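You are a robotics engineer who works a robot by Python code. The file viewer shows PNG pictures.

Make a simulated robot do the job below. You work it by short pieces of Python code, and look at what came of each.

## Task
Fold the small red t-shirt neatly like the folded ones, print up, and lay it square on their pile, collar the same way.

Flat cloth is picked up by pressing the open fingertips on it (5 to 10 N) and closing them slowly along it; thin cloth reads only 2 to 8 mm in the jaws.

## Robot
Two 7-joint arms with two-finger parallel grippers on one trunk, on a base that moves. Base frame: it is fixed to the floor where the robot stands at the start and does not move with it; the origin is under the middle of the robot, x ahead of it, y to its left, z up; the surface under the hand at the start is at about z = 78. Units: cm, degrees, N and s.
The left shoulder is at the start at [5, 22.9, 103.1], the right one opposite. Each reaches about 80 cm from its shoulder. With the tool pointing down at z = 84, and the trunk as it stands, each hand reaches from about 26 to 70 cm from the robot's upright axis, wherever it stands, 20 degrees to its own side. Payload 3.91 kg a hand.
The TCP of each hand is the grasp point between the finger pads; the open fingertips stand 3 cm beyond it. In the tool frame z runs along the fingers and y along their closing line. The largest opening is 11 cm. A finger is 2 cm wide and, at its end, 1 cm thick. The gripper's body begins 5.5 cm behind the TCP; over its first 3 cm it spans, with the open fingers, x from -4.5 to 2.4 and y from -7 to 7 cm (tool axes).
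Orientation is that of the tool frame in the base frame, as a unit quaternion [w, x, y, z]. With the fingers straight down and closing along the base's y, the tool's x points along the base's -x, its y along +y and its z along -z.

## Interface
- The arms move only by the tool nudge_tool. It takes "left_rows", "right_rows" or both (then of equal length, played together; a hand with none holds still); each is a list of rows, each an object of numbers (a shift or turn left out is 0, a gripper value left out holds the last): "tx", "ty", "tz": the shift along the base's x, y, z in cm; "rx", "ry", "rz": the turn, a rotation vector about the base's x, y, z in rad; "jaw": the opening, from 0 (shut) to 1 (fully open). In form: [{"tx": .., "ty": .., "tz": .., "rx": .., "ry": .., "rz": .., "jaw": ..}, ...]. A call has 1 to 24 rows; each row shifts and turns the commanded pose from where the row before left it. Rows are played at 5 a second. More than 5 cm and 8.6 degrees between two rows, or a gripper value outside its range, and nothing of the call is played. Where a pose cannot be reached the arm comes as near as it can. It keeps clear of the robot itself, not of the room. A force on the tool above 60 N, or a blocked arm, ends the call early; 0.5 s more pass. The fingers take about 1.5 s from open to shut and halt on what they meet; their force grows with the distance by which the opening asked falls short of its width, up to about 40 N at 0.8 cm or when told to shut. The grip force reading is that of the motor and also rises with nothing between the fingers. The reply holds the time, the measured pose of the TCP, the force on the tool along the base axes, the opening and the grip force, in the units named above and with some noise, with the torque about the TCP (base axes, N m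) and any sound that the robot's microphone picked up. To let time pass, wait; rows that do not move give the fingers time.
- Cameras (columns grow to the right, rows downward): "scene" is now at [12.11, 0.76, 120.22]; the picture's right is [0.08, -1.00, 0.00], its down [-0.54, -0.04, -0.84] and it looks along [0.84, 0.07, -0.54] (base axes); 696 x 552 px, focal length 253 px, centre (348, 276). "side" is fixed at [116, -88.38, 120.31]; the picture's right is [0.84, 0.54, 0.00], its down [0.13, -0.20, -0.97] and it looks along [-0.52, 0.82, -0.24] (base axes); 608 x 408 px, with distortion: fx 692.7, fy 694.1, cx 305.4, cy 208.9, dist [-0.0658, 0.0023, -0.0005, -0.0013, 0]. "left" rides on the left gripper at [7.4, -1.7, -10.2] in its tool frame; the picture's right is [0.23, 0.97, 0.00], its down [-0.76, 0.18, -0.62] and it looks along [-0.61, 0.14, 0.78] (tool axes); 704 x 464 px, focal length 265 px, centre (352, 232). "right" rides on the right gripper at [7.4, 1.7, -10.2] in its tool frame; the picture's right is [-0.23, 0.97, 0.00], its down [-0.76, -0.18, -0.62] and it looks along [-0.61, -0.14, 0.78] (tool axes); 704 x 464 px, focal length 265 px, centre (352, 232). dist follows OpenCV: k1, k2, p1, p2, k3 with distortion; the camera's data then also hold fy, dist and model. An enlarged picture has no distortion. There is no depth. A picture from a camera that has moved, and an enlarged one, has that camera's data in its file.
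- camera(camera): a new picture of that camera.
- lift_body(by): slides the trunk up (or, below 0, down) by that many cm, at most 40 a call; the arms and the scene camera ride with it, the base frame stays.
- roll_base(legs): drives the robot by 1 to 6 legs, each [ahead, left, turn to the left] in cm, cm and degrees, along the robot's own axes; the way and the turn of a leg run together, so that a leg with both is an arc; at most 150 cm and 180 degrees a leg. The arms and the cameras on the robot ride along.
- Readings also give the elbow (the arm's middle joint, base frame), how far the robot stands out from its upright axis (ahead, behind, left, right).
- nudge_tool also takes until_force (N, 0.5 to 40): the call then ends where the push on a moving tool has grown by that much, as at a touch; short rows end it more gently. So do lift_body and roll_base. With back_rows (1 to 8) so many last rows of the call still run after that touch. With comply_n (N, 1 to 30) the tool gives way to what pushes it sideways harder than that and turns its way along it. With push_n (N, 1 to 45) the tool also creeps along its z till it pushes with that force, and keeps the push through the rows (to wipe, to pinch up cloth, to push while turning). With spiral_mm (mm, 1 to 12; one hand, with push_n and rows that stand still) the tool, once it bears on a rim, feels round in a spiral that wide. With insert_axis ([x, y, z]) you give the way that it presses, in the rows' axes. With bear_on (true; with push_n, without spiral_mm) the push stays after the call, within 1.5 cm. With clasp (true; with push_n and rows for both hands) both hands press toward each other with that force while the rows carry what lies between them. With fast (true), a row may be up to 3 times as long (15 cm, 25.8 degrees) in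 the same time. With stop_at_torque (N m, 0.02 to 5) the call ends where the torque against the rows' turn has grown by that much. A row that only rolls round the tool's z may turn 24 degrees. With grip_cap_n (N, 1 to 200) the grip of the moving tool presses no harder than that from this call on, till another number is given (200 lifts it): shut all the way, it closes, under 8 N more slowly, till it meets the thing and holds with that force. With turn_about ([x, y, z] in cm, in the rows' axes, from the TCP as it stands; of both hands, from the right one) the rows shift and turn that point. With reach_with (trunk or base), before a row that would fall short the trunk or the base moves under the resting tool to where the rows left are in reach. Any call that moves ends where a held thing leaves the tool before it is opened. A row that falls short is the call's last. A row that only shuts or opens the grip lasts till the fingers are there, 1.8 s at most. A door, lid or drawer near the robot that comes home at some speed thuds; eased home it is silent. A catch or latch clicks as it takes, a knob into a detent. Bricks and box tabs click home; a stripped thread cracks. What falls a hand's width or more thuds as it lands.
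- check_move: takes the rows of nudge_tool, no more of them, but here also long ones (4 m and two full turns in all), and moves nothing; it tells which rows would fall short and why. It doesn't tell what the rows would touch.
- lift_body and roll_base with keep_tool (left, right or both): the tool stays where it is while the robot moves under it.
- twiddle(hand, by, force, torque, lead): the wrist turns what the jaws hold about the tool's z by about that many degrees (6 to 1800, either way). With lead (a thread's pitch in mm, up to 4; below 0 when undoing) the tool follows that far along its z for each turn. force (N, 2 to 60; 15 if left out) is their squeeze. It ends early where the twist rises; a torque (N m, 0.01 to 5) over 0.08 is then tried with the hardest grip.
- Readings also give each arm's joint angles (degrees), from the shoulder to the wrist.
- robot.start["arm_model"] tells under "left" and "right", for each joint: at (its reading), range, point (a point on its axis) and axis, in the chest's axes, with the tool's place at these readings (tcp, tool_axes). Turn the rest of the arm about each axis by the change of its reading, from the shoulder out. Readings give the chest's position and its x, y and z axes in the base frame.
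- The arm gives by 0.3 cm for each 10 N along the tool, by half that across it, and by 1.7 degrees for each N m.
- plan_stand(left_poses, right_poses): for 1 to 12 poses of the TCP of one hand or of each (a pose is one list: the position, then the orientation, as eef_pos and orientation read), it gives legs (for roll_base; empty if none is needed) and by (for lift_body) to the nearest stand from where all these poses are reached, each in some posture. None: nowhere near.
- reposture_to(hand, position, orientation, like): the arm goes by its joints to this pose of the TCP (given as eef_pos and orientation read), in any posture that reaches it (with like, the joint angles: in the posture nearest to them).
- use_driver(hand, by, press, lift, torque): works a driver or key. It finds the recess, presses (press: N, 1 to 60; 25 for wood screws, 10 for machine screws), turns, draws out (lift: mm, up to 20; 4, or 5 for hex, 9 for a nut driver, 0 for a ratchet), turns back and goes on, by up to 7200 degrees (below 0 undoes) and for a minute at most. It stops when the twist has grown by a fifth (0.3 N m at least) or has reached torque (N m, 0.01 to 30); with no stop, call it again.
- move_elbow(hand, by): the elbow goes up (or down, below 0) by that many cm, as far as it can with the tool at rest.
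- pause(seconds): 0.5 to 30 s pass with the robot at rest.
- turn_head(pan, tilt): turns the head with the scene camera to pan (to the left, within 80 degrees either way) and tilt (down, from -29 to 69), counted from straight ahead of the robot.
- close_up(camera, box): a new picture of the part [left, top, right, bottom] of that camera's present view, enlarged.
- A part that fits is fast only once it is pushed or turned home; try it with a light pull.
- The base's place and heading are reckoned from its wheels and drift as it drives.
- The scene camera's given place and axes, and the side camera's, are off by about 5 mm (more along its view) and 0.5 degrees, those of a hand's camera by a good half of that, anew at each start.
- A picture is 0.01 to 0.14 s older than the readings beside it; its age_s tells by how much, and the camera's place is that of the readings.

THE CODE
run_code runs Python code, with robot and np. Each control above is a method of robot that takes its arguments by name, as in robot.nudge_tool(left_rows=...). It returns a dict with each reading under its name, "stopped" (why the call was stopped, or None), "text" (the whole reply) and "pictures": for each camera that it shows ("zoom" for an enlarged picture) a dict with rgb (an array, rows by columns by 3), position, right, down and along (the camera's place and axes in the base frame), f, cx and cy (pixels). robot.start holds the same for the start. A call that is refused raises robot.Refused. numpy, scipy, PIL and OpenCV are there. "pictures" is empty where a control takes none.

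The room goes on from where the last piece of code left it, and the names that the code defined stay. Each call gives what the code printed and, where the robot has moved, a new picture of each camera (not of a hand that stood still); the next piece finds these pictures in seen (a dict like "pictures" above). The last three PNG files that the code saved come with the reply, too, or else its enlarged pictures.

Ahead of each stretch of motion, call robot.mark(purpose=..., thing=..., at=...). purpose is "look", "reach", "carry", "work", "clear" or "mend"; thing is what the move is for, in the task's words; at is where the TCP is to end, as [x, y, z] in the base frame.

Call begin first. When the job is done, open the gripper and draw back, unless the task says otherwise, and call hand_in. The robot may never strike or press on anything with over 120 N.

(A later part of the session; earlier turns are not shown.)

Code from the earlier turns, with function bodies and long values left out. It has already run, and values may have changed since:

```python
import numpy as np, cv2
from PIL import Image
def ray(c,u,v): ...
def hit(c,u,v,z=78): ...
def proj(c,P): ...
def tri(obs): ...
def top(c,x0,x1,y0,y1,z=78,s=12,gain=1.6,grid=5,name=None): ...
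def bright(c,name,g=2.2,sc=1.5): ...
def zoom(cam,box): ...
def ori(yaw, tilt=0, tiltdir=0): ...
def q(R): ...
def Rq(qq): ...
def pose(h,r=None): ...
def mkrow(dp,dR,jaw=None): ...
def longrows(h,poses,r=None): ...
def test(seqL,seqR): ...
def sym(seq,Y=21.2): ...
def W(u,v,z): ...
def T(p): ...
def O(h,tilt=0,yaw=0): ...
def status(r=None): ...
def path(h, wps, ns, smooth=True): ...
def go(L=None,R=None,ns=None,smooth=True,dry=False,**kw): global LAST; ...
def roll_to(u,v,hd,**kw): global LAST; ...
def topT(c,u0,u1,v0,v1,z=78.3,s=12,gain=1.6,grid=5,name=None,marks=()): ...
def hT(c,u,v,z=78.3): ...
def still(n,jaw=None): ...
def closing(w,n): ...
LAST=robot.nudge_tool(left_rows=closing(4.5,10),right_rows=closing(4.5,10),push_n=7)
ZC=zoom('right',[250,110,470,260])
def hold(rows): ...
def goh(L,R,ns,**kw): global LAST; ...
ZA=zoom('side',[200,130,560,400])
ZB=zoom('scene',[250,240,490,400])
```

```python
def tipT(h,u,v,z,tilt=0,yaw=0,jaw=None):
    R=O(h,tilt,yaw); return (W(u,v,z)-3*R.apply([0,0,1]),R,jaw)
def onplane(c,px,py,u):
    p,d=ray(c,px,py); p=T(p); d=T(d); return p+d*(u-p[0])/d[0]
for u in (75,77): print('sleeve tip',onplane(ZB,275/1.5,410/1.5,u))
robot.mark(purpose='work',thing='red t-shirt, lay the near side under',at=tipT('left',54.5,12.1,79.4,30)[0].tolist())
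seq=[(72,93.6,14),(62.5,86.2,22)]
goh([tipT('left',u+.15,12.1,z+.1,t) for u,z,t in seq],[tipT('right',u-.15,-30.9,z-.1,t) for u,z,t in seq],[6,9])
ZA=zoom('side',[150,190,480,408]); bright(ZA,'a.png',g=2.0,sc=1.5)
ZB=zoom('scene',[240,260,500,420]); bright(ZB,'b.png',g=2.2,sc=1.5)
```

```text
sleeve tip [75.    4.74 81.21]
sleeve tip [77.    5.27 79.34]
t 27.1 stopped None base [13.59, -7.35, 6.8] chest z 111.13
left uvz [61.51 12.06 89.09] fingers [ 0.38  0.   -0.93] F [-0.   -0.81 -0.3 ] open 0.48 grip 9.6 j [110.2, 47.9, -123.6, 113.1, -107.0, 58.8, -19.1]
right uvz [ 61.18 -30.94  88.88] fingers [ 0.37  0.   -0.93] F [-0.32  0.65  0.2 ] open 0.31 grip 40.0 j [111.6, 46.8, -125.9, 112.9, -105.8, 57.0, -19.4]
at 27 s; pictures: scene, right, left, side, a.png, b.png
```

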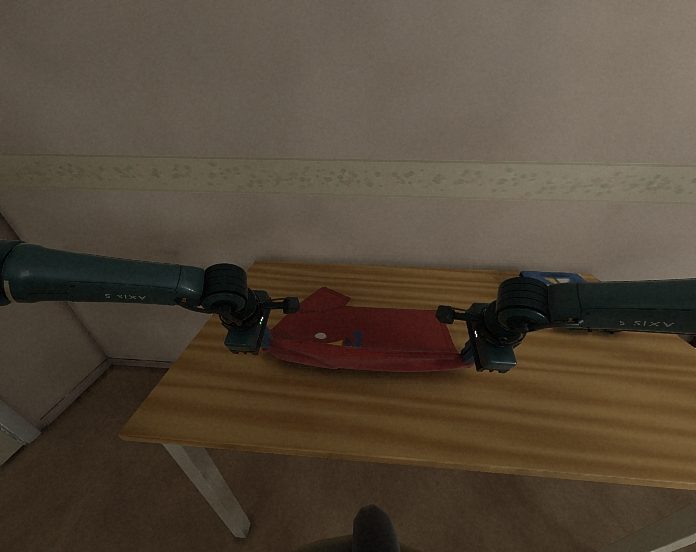

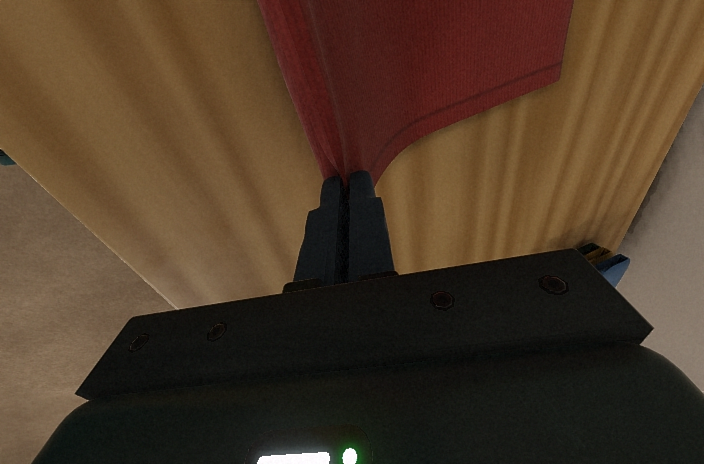

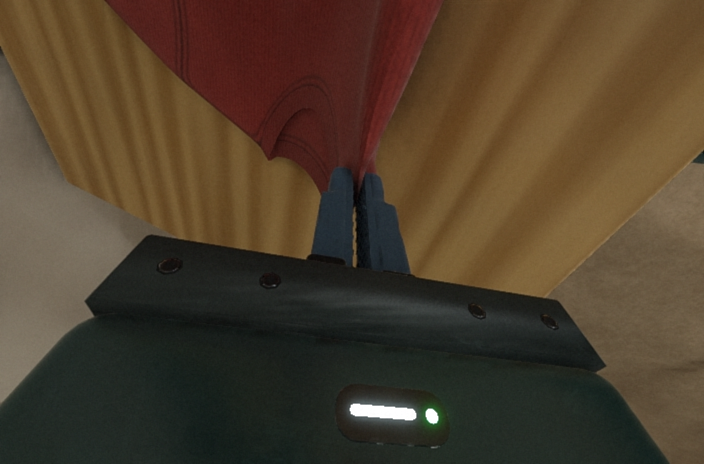

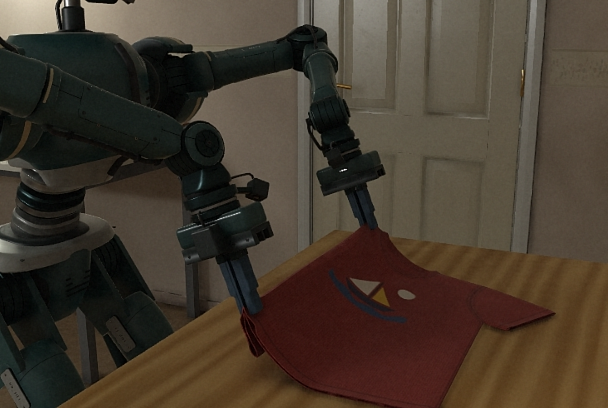

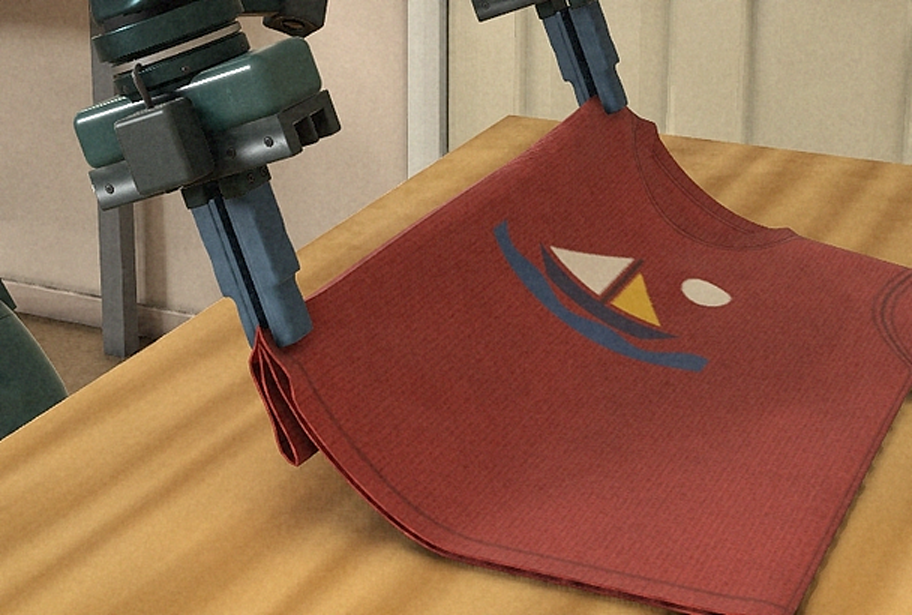

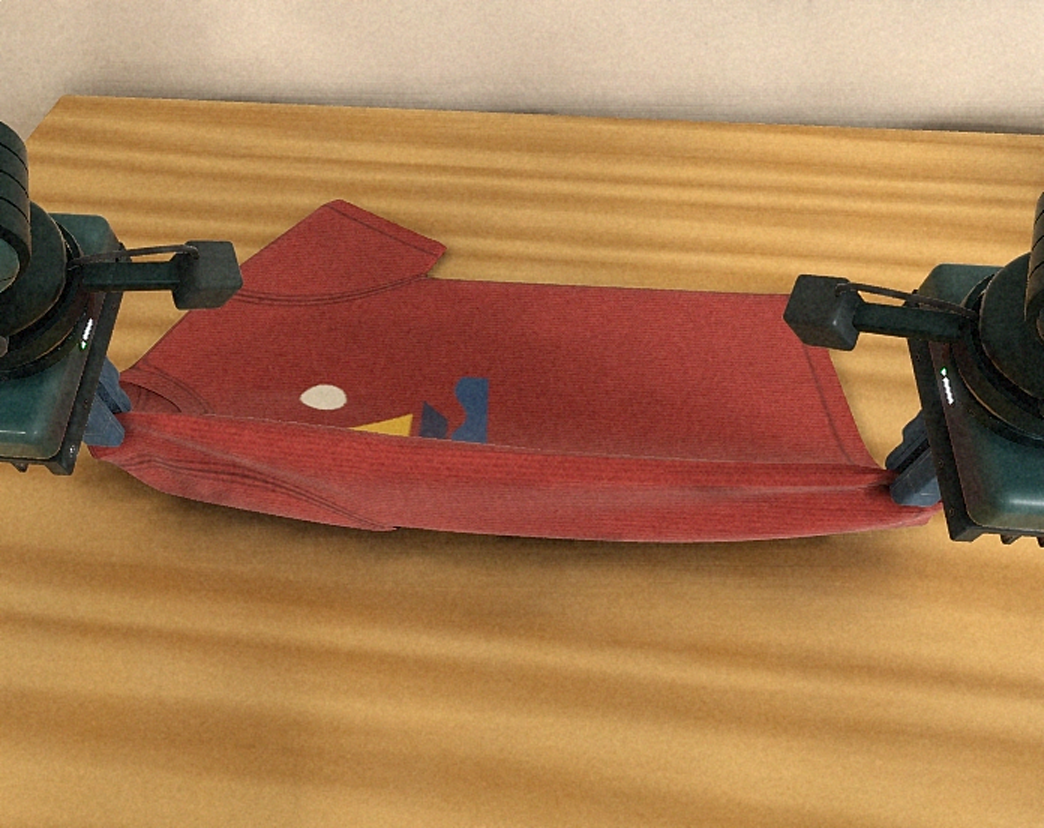

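```python
seq=[(58,83.6,26),(53.3,79.5,30)]
L=[tipT('left',u+.15,12.1,z+.1,t) for u,z,t in seq];R=[tipT('right',u-.15,-30.9,z-.1,t) for u,z,t in seq]
ex=[(51,80.2,30),(49.5,83,25),(50,88,10)]
test([w[:2] for w in L]+[tipT('left',u,12.1,z,t)[:2] for u,z,t in ex],[w[:2] for w in R]+[tipT('right',u,-30.9,z,t)[:2] for u,z,t in ex])
goh(L,R,[5,7])
ZA=zoom('side',[120,220,420,408]); bright(ZA,'a.png',g=2.0,sc=1.5)
ZB=zoom('scene',[230,280,510,450]); bright(ZB,'b.png',g=2.2,sc=1.5)
```

```text
every row is in reach
t 32.8 stopped None base [13.59, -7.35, 6.8] chest z 111.06
left uvz [51.92 12.05 82.17] fingers [ 0.5  -0.   -0.87] F [ 0.53 -0.57 -0.4 ] open 0.48 grip 9.4 j [93.0, 57.5, -123.0, 133.5, -143.4, 65.4, 3.3]
right uvz [ 51.64 -30.86  82.  ] fingers [ 0.5  -0.   -0.86] F [-0.25  0.44  0.6 ] open 0.31 grip 40.4 j [95.0, 56.2, -125.7, 133.4, -144.1, 64.5, 5.0]
at 33 s; pictures: scene, right, left, side, a.png, b.png
```

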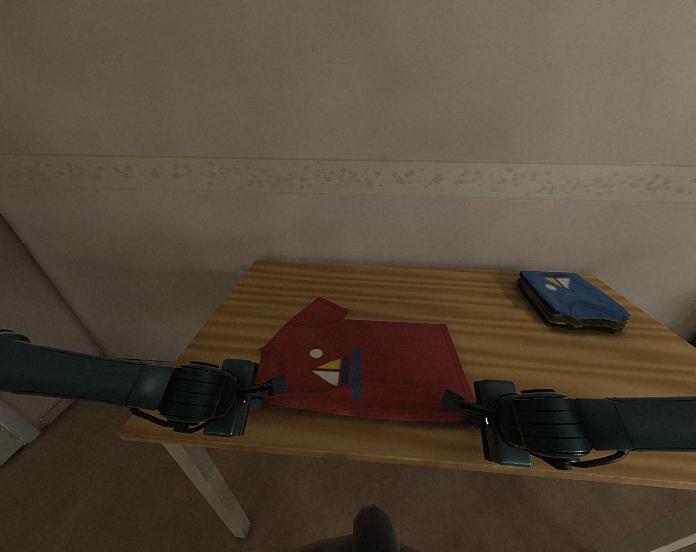

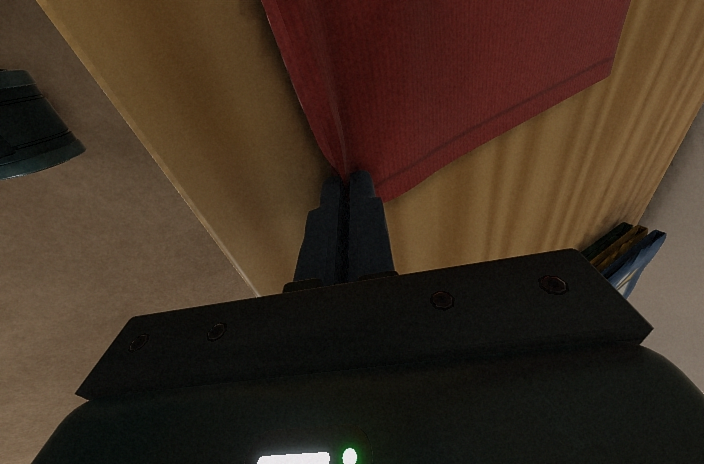

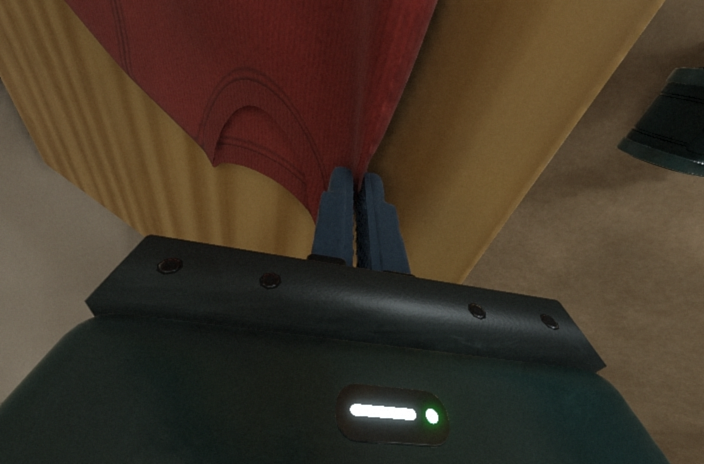

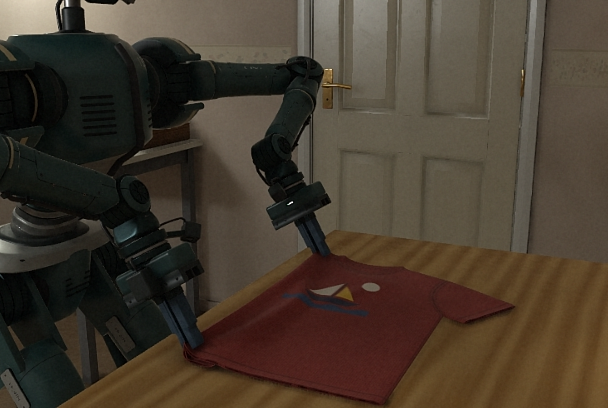

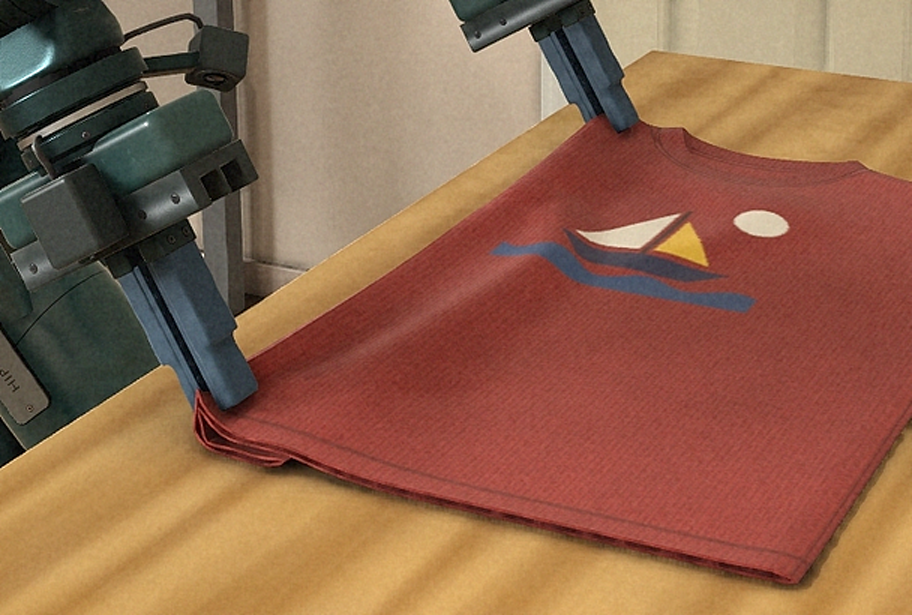

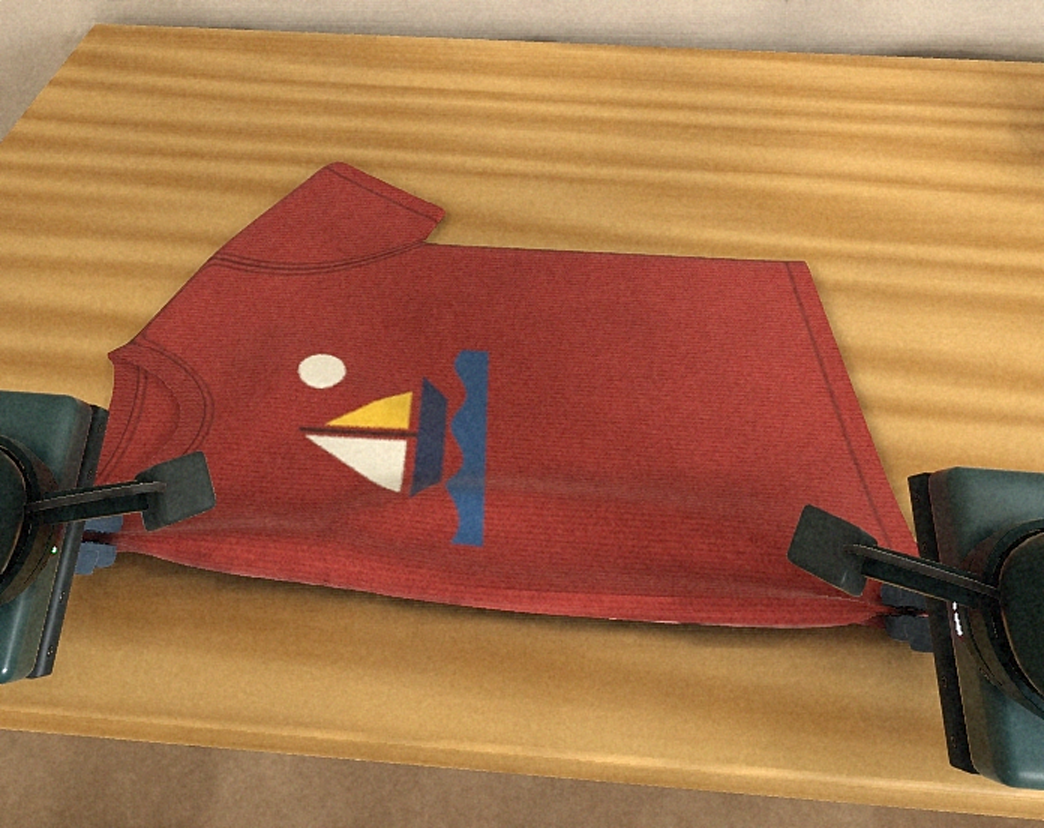

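```python
robot.mark(purpose='clear',thing='red t-shirt, near fold',at=W(58,12,91).tolist())
def rel(h,v,du,dz):
    return [tipT(h,52.9+du,v,79.8+dz,30,jaw=2.6),tipT(h,51.0+du,v,82.6+dz,27,jaw=3.0),tipT(h,53+du,v,87+dz,12,jaw=4.5),tipT(h,59+du,v,89+dz,0,jaw=4.5)]
go(rel('left',12.1,.15,.1),rel('right',-30.9,-.15,-.1),[4,4,4,4])
ZB=zoom('scene',[230,280,510,450]); topT(ZB,42,95,-40,25,s=14,name='b.png')
ZA=zoom('side',[150,230,450,408]); bright(ZA,'a.png',g=2.0,sc=1.5)
```

```text
t 36.7 stopped None base [13.59, -7.35, 6.8] chest z 111.12
left uvz [59.15 12.1  92.12] fingers [-0. -0. -1.] F [ 0.27 -0.24 -0.4 ] open 4.49 grip 0.0 j [106.1, 46.2, -111.2, 102.0, -80.9, 78.6, -36.8]
right uvz [ 58.85 -30.86  91.87] fingers [-0. -0. -1.] F [-0.41 -0.05  0.1 ] open 4.45 grip 0.0 j [107.3, 45.0, -113.4, 101.8, -80.0, 77.3, -37.3]
at 37 s; pictures: scene, right, left, side, b.png, a.png
```

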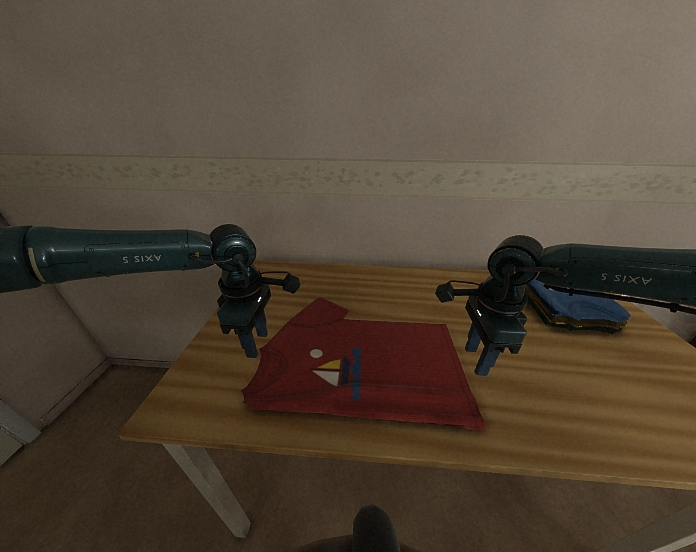

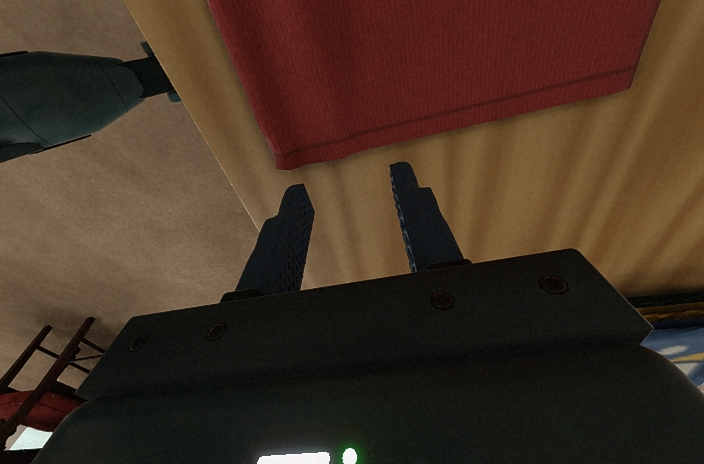

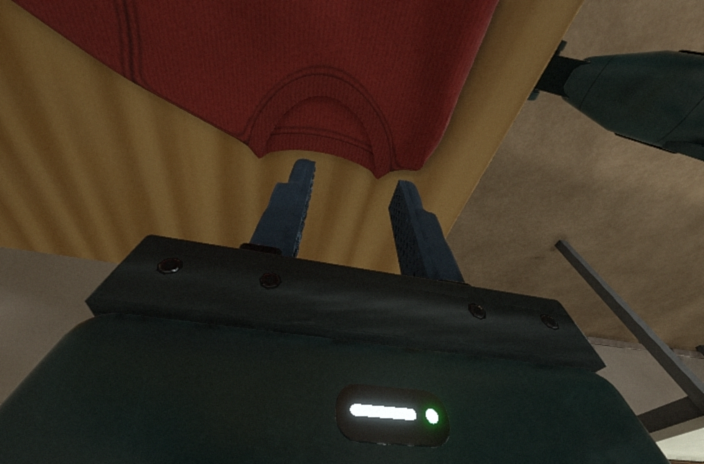

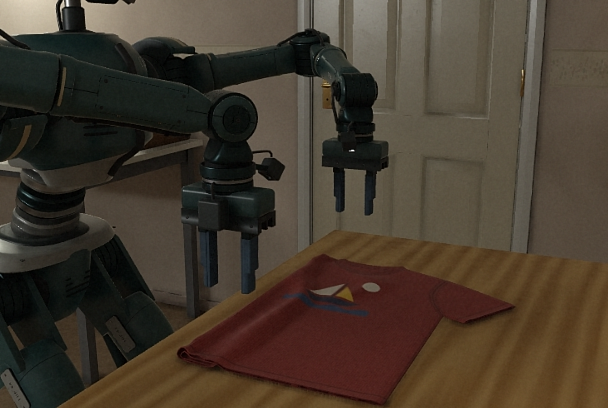

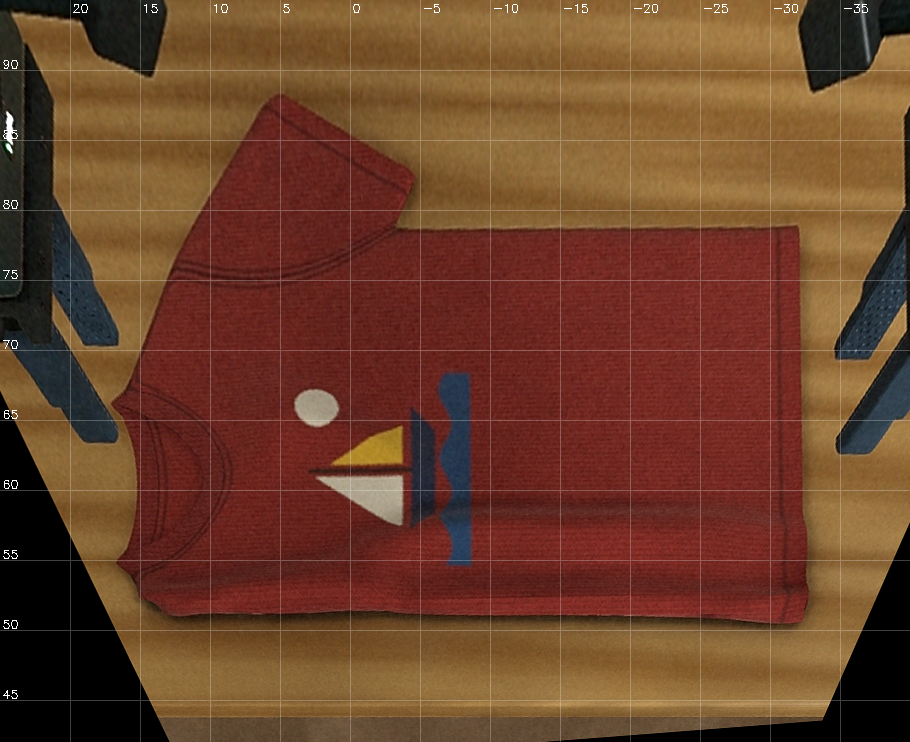

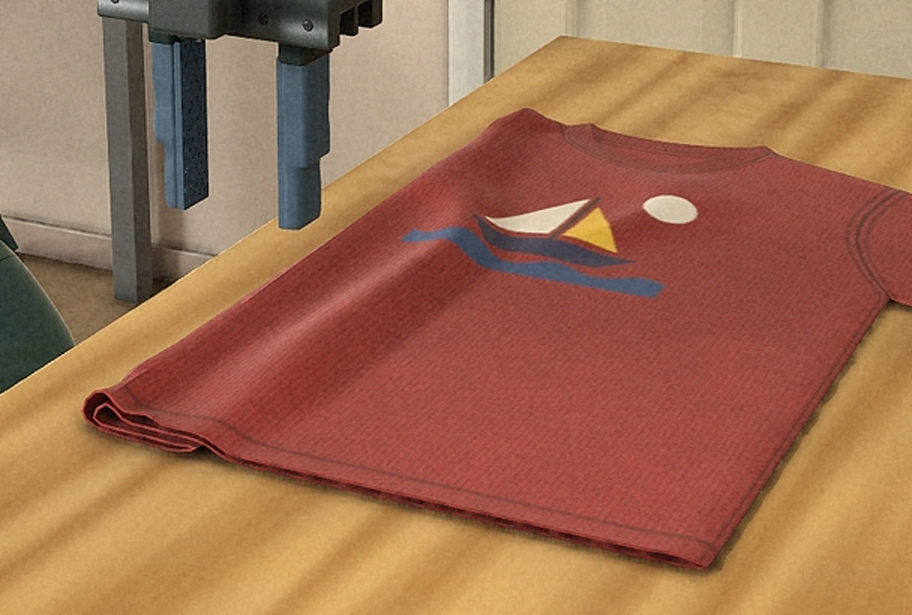

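```python
S2=dict(seen)
a=topT(S2['left'],46,86,-2,22,z=78.6,s=18,grid=2)
b=topT(S2['right'],46,86,-40,-16,z=78.6,s=18,grid=2)
Image.fromarray(np.hstack([a,b])).save('a.png')
print('right: far hem',hT(S2['right'],630,88,78.4),'near hem corner',hT(S2['right'],277,167,79.0),'near edge',hT(S2['right'],207,0,79))
print('left: tips',hT(S2['left'],260,158,78.4),hT(S2['left'],380,179,78.6),'near',hT(S2['left'],424,168,79),hT(S2['left'],499,0,79))
for ub in (23,26):
  for dz in (0,4):
    seq=[(72,88,0),(72,78.4,0),(66,88,0),(55,96,0),(57,89,-15),(62,84,-25),(70.5,79.4,-30),(73,82.5,-28),(72,88,-10)]
    d=ub-12.5
    print(ub,dz); test([tipT('left',u-d,12,z-dz,t)[:2] for u,z,t in seq],[tipT('right',u-d,-30.8,z-dz,t)[:2] for u,z,t in seq])
```

```text
right: far hem [ 81.01 -32.48  78.4 ] near hem corner [ 51.33 -32.24  79.  ] near edge [ 51.53 -20.3   79.  ]
left: tips [67.06 16.63 78.4 ] [55.43 16.05 78.6 ] near [51.81 13.81 79.  ] [51.66  1.49 79.  ]
23 0
every row is in reach
23 4
every row is in reach
26 0
every row is in reach
26 4
every row is in reach
at 37 s; pictures: scene, side, a.png
```

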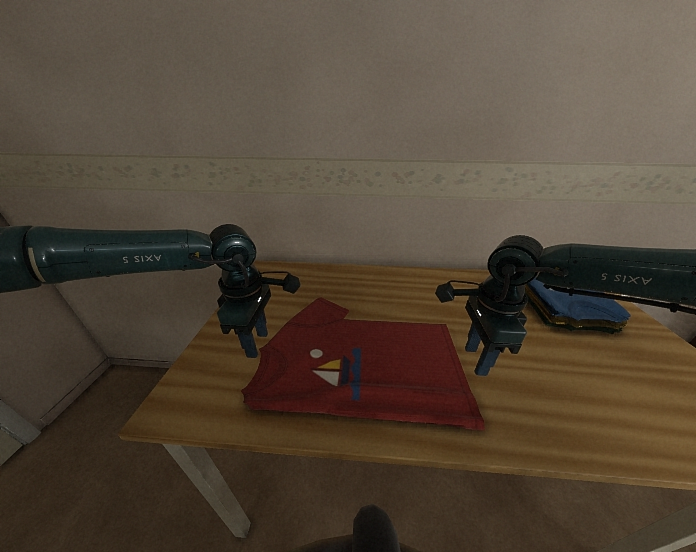

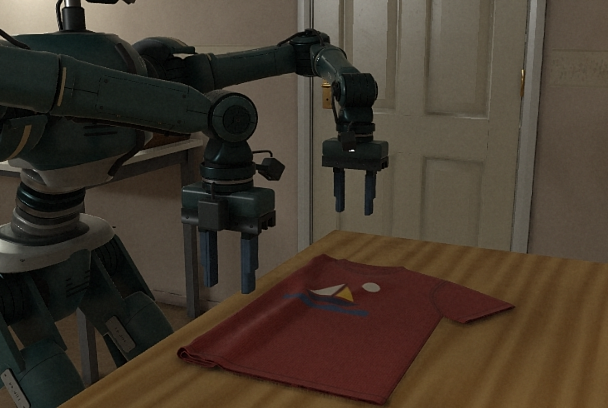

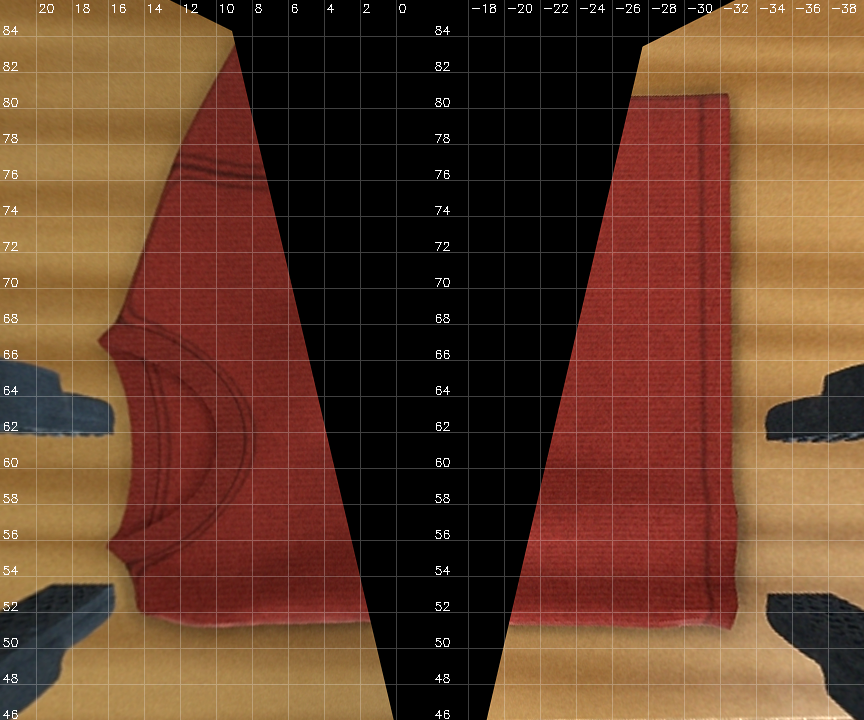

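```python
robot.mark(purpose='reach',thing='red t-shirt, far fold line',at=W(71.3,11.6,81.4).tolist())
roll_to(24,-9.1,LAST['robot x, y, heading'][2]); status()
go([(W(71.3,11.6,86),O('left'))],[(W(70.9,-30.6,86),O('right'))],[4])
S3=dict(left=robot.camera(camera='left')['pictures']['left'],right=robot.camera(camera='right')['pictures']['right'])
a=topT(S3['left'],46,86,-2,22,z=78.5,s=18,grid=2,marks=[(71.3,11.6)])
b=topT(S3['right'],46,86,-40,-16,z=78.5,s=18,grid=2,marks=[(70.9,-30.6)])
Image.fromarray(np.hstack([a,b])).save('a.png')
```

```text
[11.469845212115072, 0.05922819143213398, 0.0] None [25.48, -6.21, 7.1]
t 38.1 stopped None base [25.48, -6.21, 7.1] chest z 111.11
left uvz [70.73 12.04 92.09] fingers [ 0. -0. -1.] F [ 0.38 -0.15 -0.1 ] open 4.49 grip 0.0 j [106.1, 46.3, -111.3, 102.2, -81.1, 78.4, -36.6]
right uvz [ 70.43 -30.95  91.85] fingers [-0. -0. -1.] F [ 0.13 -0.52  0.  ] open 4.45 grip 0.1 j [107.4, 45.1, -113.5, 102.0, -80.2, 77.2, -37.1]
t 39.5 stopped None base [25.53, -6.2, 7.1] chest z 111.12
left uvz [71.31 11.57 85.97] fingers [ 0. -0. -1.] F [ 0.09 -0.11  0.  ] open 4.49 grip 0.1 j [99.0, 43.9, -113.3, 99.5, -86.4, 72.1, -35.7]
right uvz [ 70.96 -30.61  86.  ] fingers [-0. -0. -1.] F [-0.01 -0.1   0.2 ] open 4.45 grip 0.1 j [100.5, 42.9, -115.4, 99.5, -85.3, 71.2, -36.3]
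at 39 s; pictures: scene, right, left, side, a.png
```

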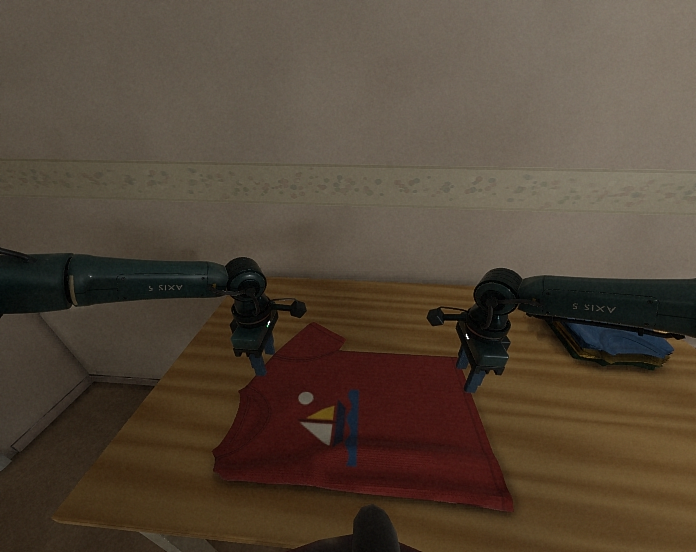

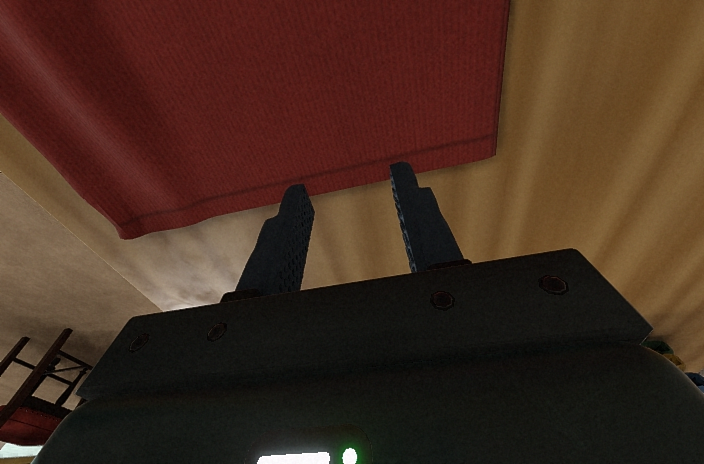

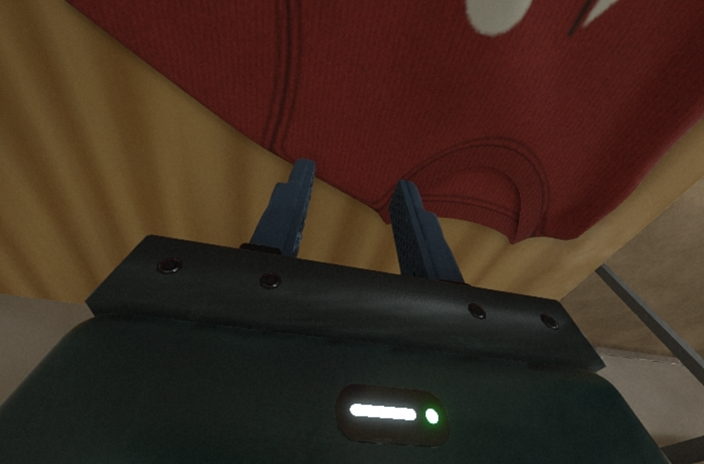

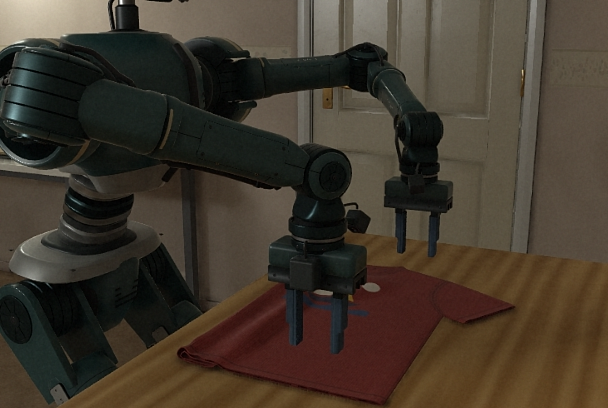

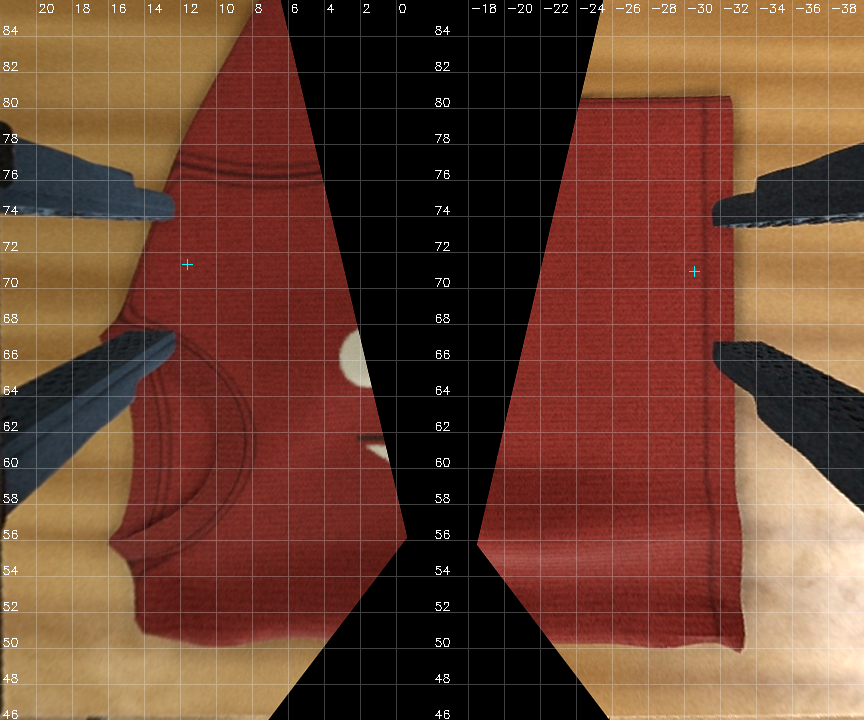

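```python
go([(W(71.4,11.7,82.0),O('left'))],[(W(71.0,-30.7,81.8),O('right'))],[3])
LAST=robot.nudge_tool(left_rows=still(5),right_rows=still(5),push_n=7); status()
robot.mark(purpose='work',thing='red t-shirt, pinch the far fold line',at=W(71.4,11.7,81.5).tolist())
LAST=robot.nudge_tool(left_rows=closing(4.5,10),right_rows=closing(4.5,10),push_n=7); status()
ZA=zoom('side',[250,320,410,408]); bright(ZA,'a.png',g=2.2,sc=1.5)
ZB=zoom('scene',[190,300,530,530]); topT(ZB,42,95,-40,25,s=14,name='b.png')
```

```text
t 40.4 stopped None base [25.53, -6.2, 7.1] chest z 111.12
left uvz [71.38 11.77 82.06] fingers [-0.  0. -1.] F [ 0.07 -0.21  0.1 ] open 4.49 grip 0.1 j [94.4, 42.8, -114.5, 97.2, -89.2, 68.3, -36.6]
right uvz [ 71.01 -30.72  81.84] fingers [-0.  0. -1.] F [-0.21 -0.07  0.4 ] open 4.45 grip 0.1 j [95.6, 42.0, -116.6, 97.3, -88.5, 66.8, -36.4]
t 41.6 stopped None base [25.53, -6.2, 7.1] chest z 111.15
left uvz [71.38 11.74 81.39] fingers [-0. -0. -1.] F [-0.03  0.51  7.7 ] open 4.49 grip 0.2 j [93.5, 42.5, -114.6, 96.5, -89.8, 67.6, -36.6]
right uvz [ 71.   -30.73  81.29] fingers [ 0.01  0.   -1.  ] F [-0.89 -1.4   7.6 ] open 4.45 grip 0.0 j [94.8, 41.8, -116.7, 97.0, -89.3, 66.1, -36.0]
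t 46.2 stopped None base [25.53, -6.2, 7.1] chest z 111.13
left uvz [71.38 11.66 81.38] fingers [ 0.  0. -1.] F [-0.98 -0.58  8.2 ] open 0.31 grip 40.1 j [93.5, 42.4, -114.5, 96.7, -90.1, 67.7, -36.3]
right uvz [ 71.03 -30.65  81.28] fingers [ 0.  0. -1.] F [-0.69  0.9   7.8 ] open 0.31 grip 40.2 j [94.6, 41.8, -116.5, 96.8, -89.0, 66.1, -36.0]
at 46 s; pictures: scene, right, left, side, a.png, b.png
```

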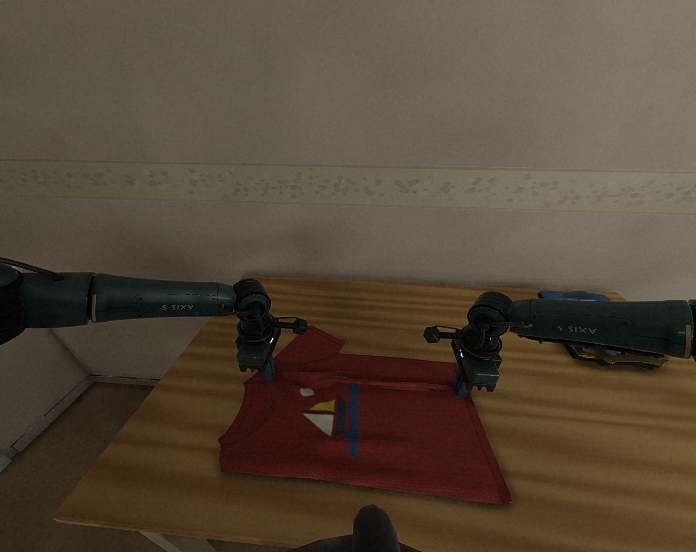

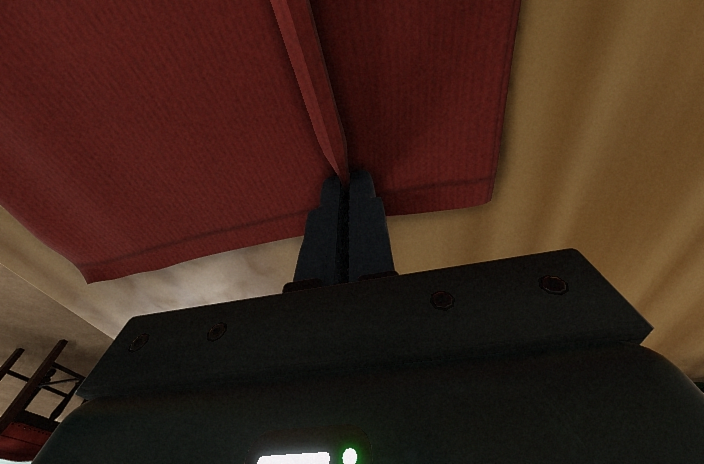

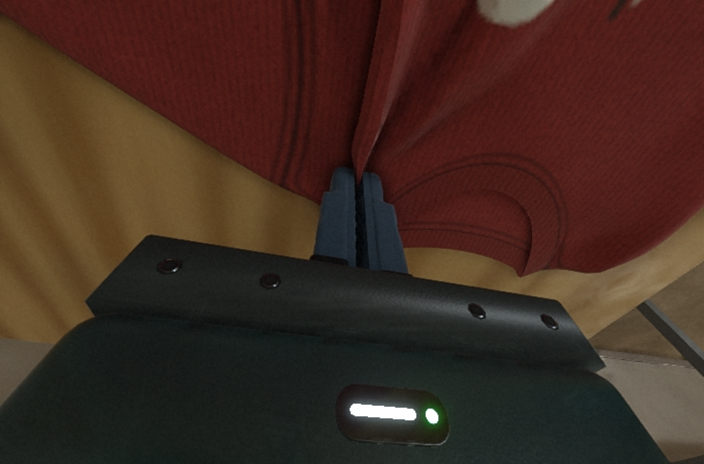

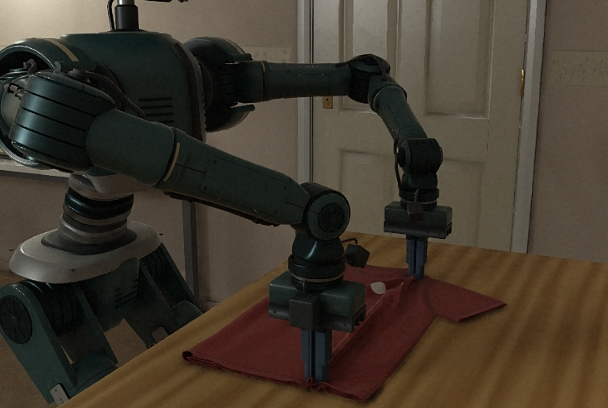

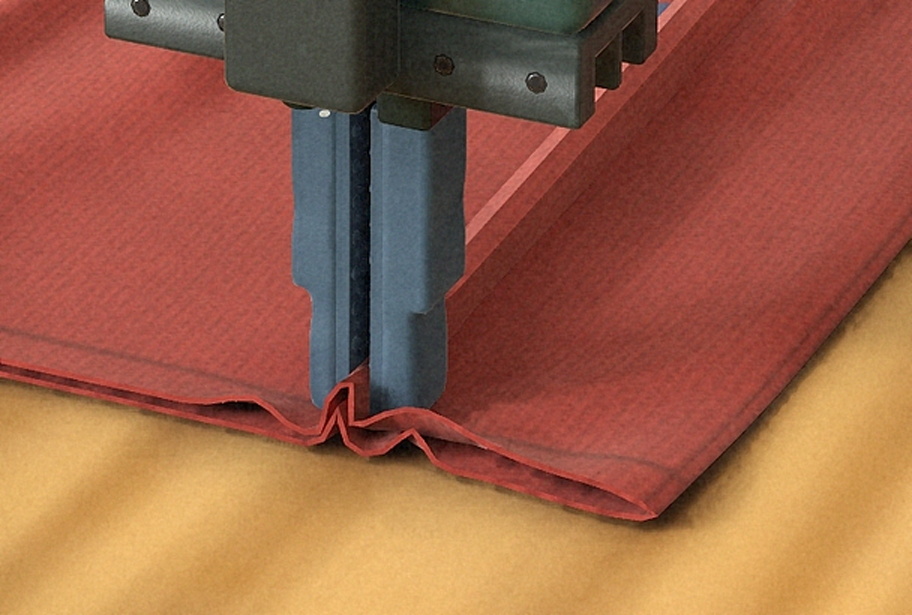

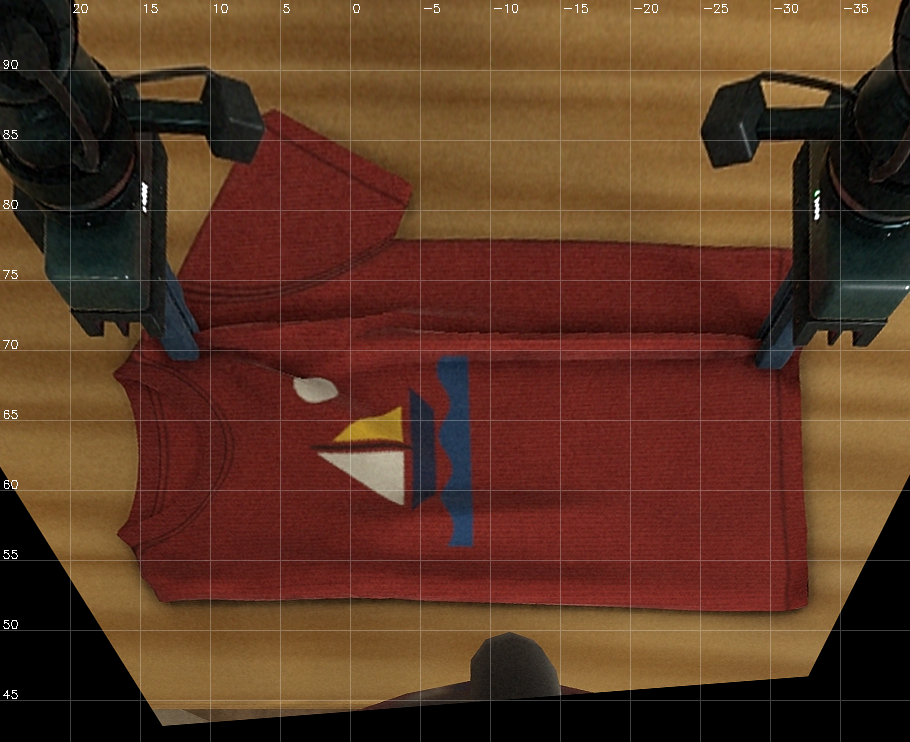

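```python
robot.mark(purpose='work',thing='red t-shirt, lift the far fold line',at=W(54.7,11.9,99.3).tolist())
seq=[(69.3,84.5,0),(65,91,0),(59.5,95,0),(54.5,96.3,0)]
goh([tipT('left',u+.2,11.9,z+.1,t) for u,z,t in seq],[tipT('right',u-.2,-30.8,z,t) for u,z,t in seq],[5,5,4,5])
ZA=zoom('side',[130,150,460,400]); bright(ZA,'a.png',g=2.0,sc=1.8)
ZB=zoom('left',[150,0,560,260]); bright(ZB,'b.png',g=2.0,sc=1.3)
```

```text
t 50.4 stopped None base [25.53, -6.2, 7.1] chest z 111.15
left uvz [54.73 11.94 99.05] fingers [-0.01  0.   -1.  ] F [-0.08 -0.6  -0.2 ] open 0.31 grip 40.0 j [118.4, 62.2, -104.6, 136.0, -72.8, 88.4, -17.5]
right uvz [ 54.24 -30.86  98.98] fingers [ 0.  0. -1.] F [-0.15  0.42 -0.1 ] open 0.31 grip 40.0 j [120.9, 61.9, -107.2, 136.8, -72.7, 86.8, -18.3]
at 51 s; pictures: scene, right, left, side, a.png, b.png
```

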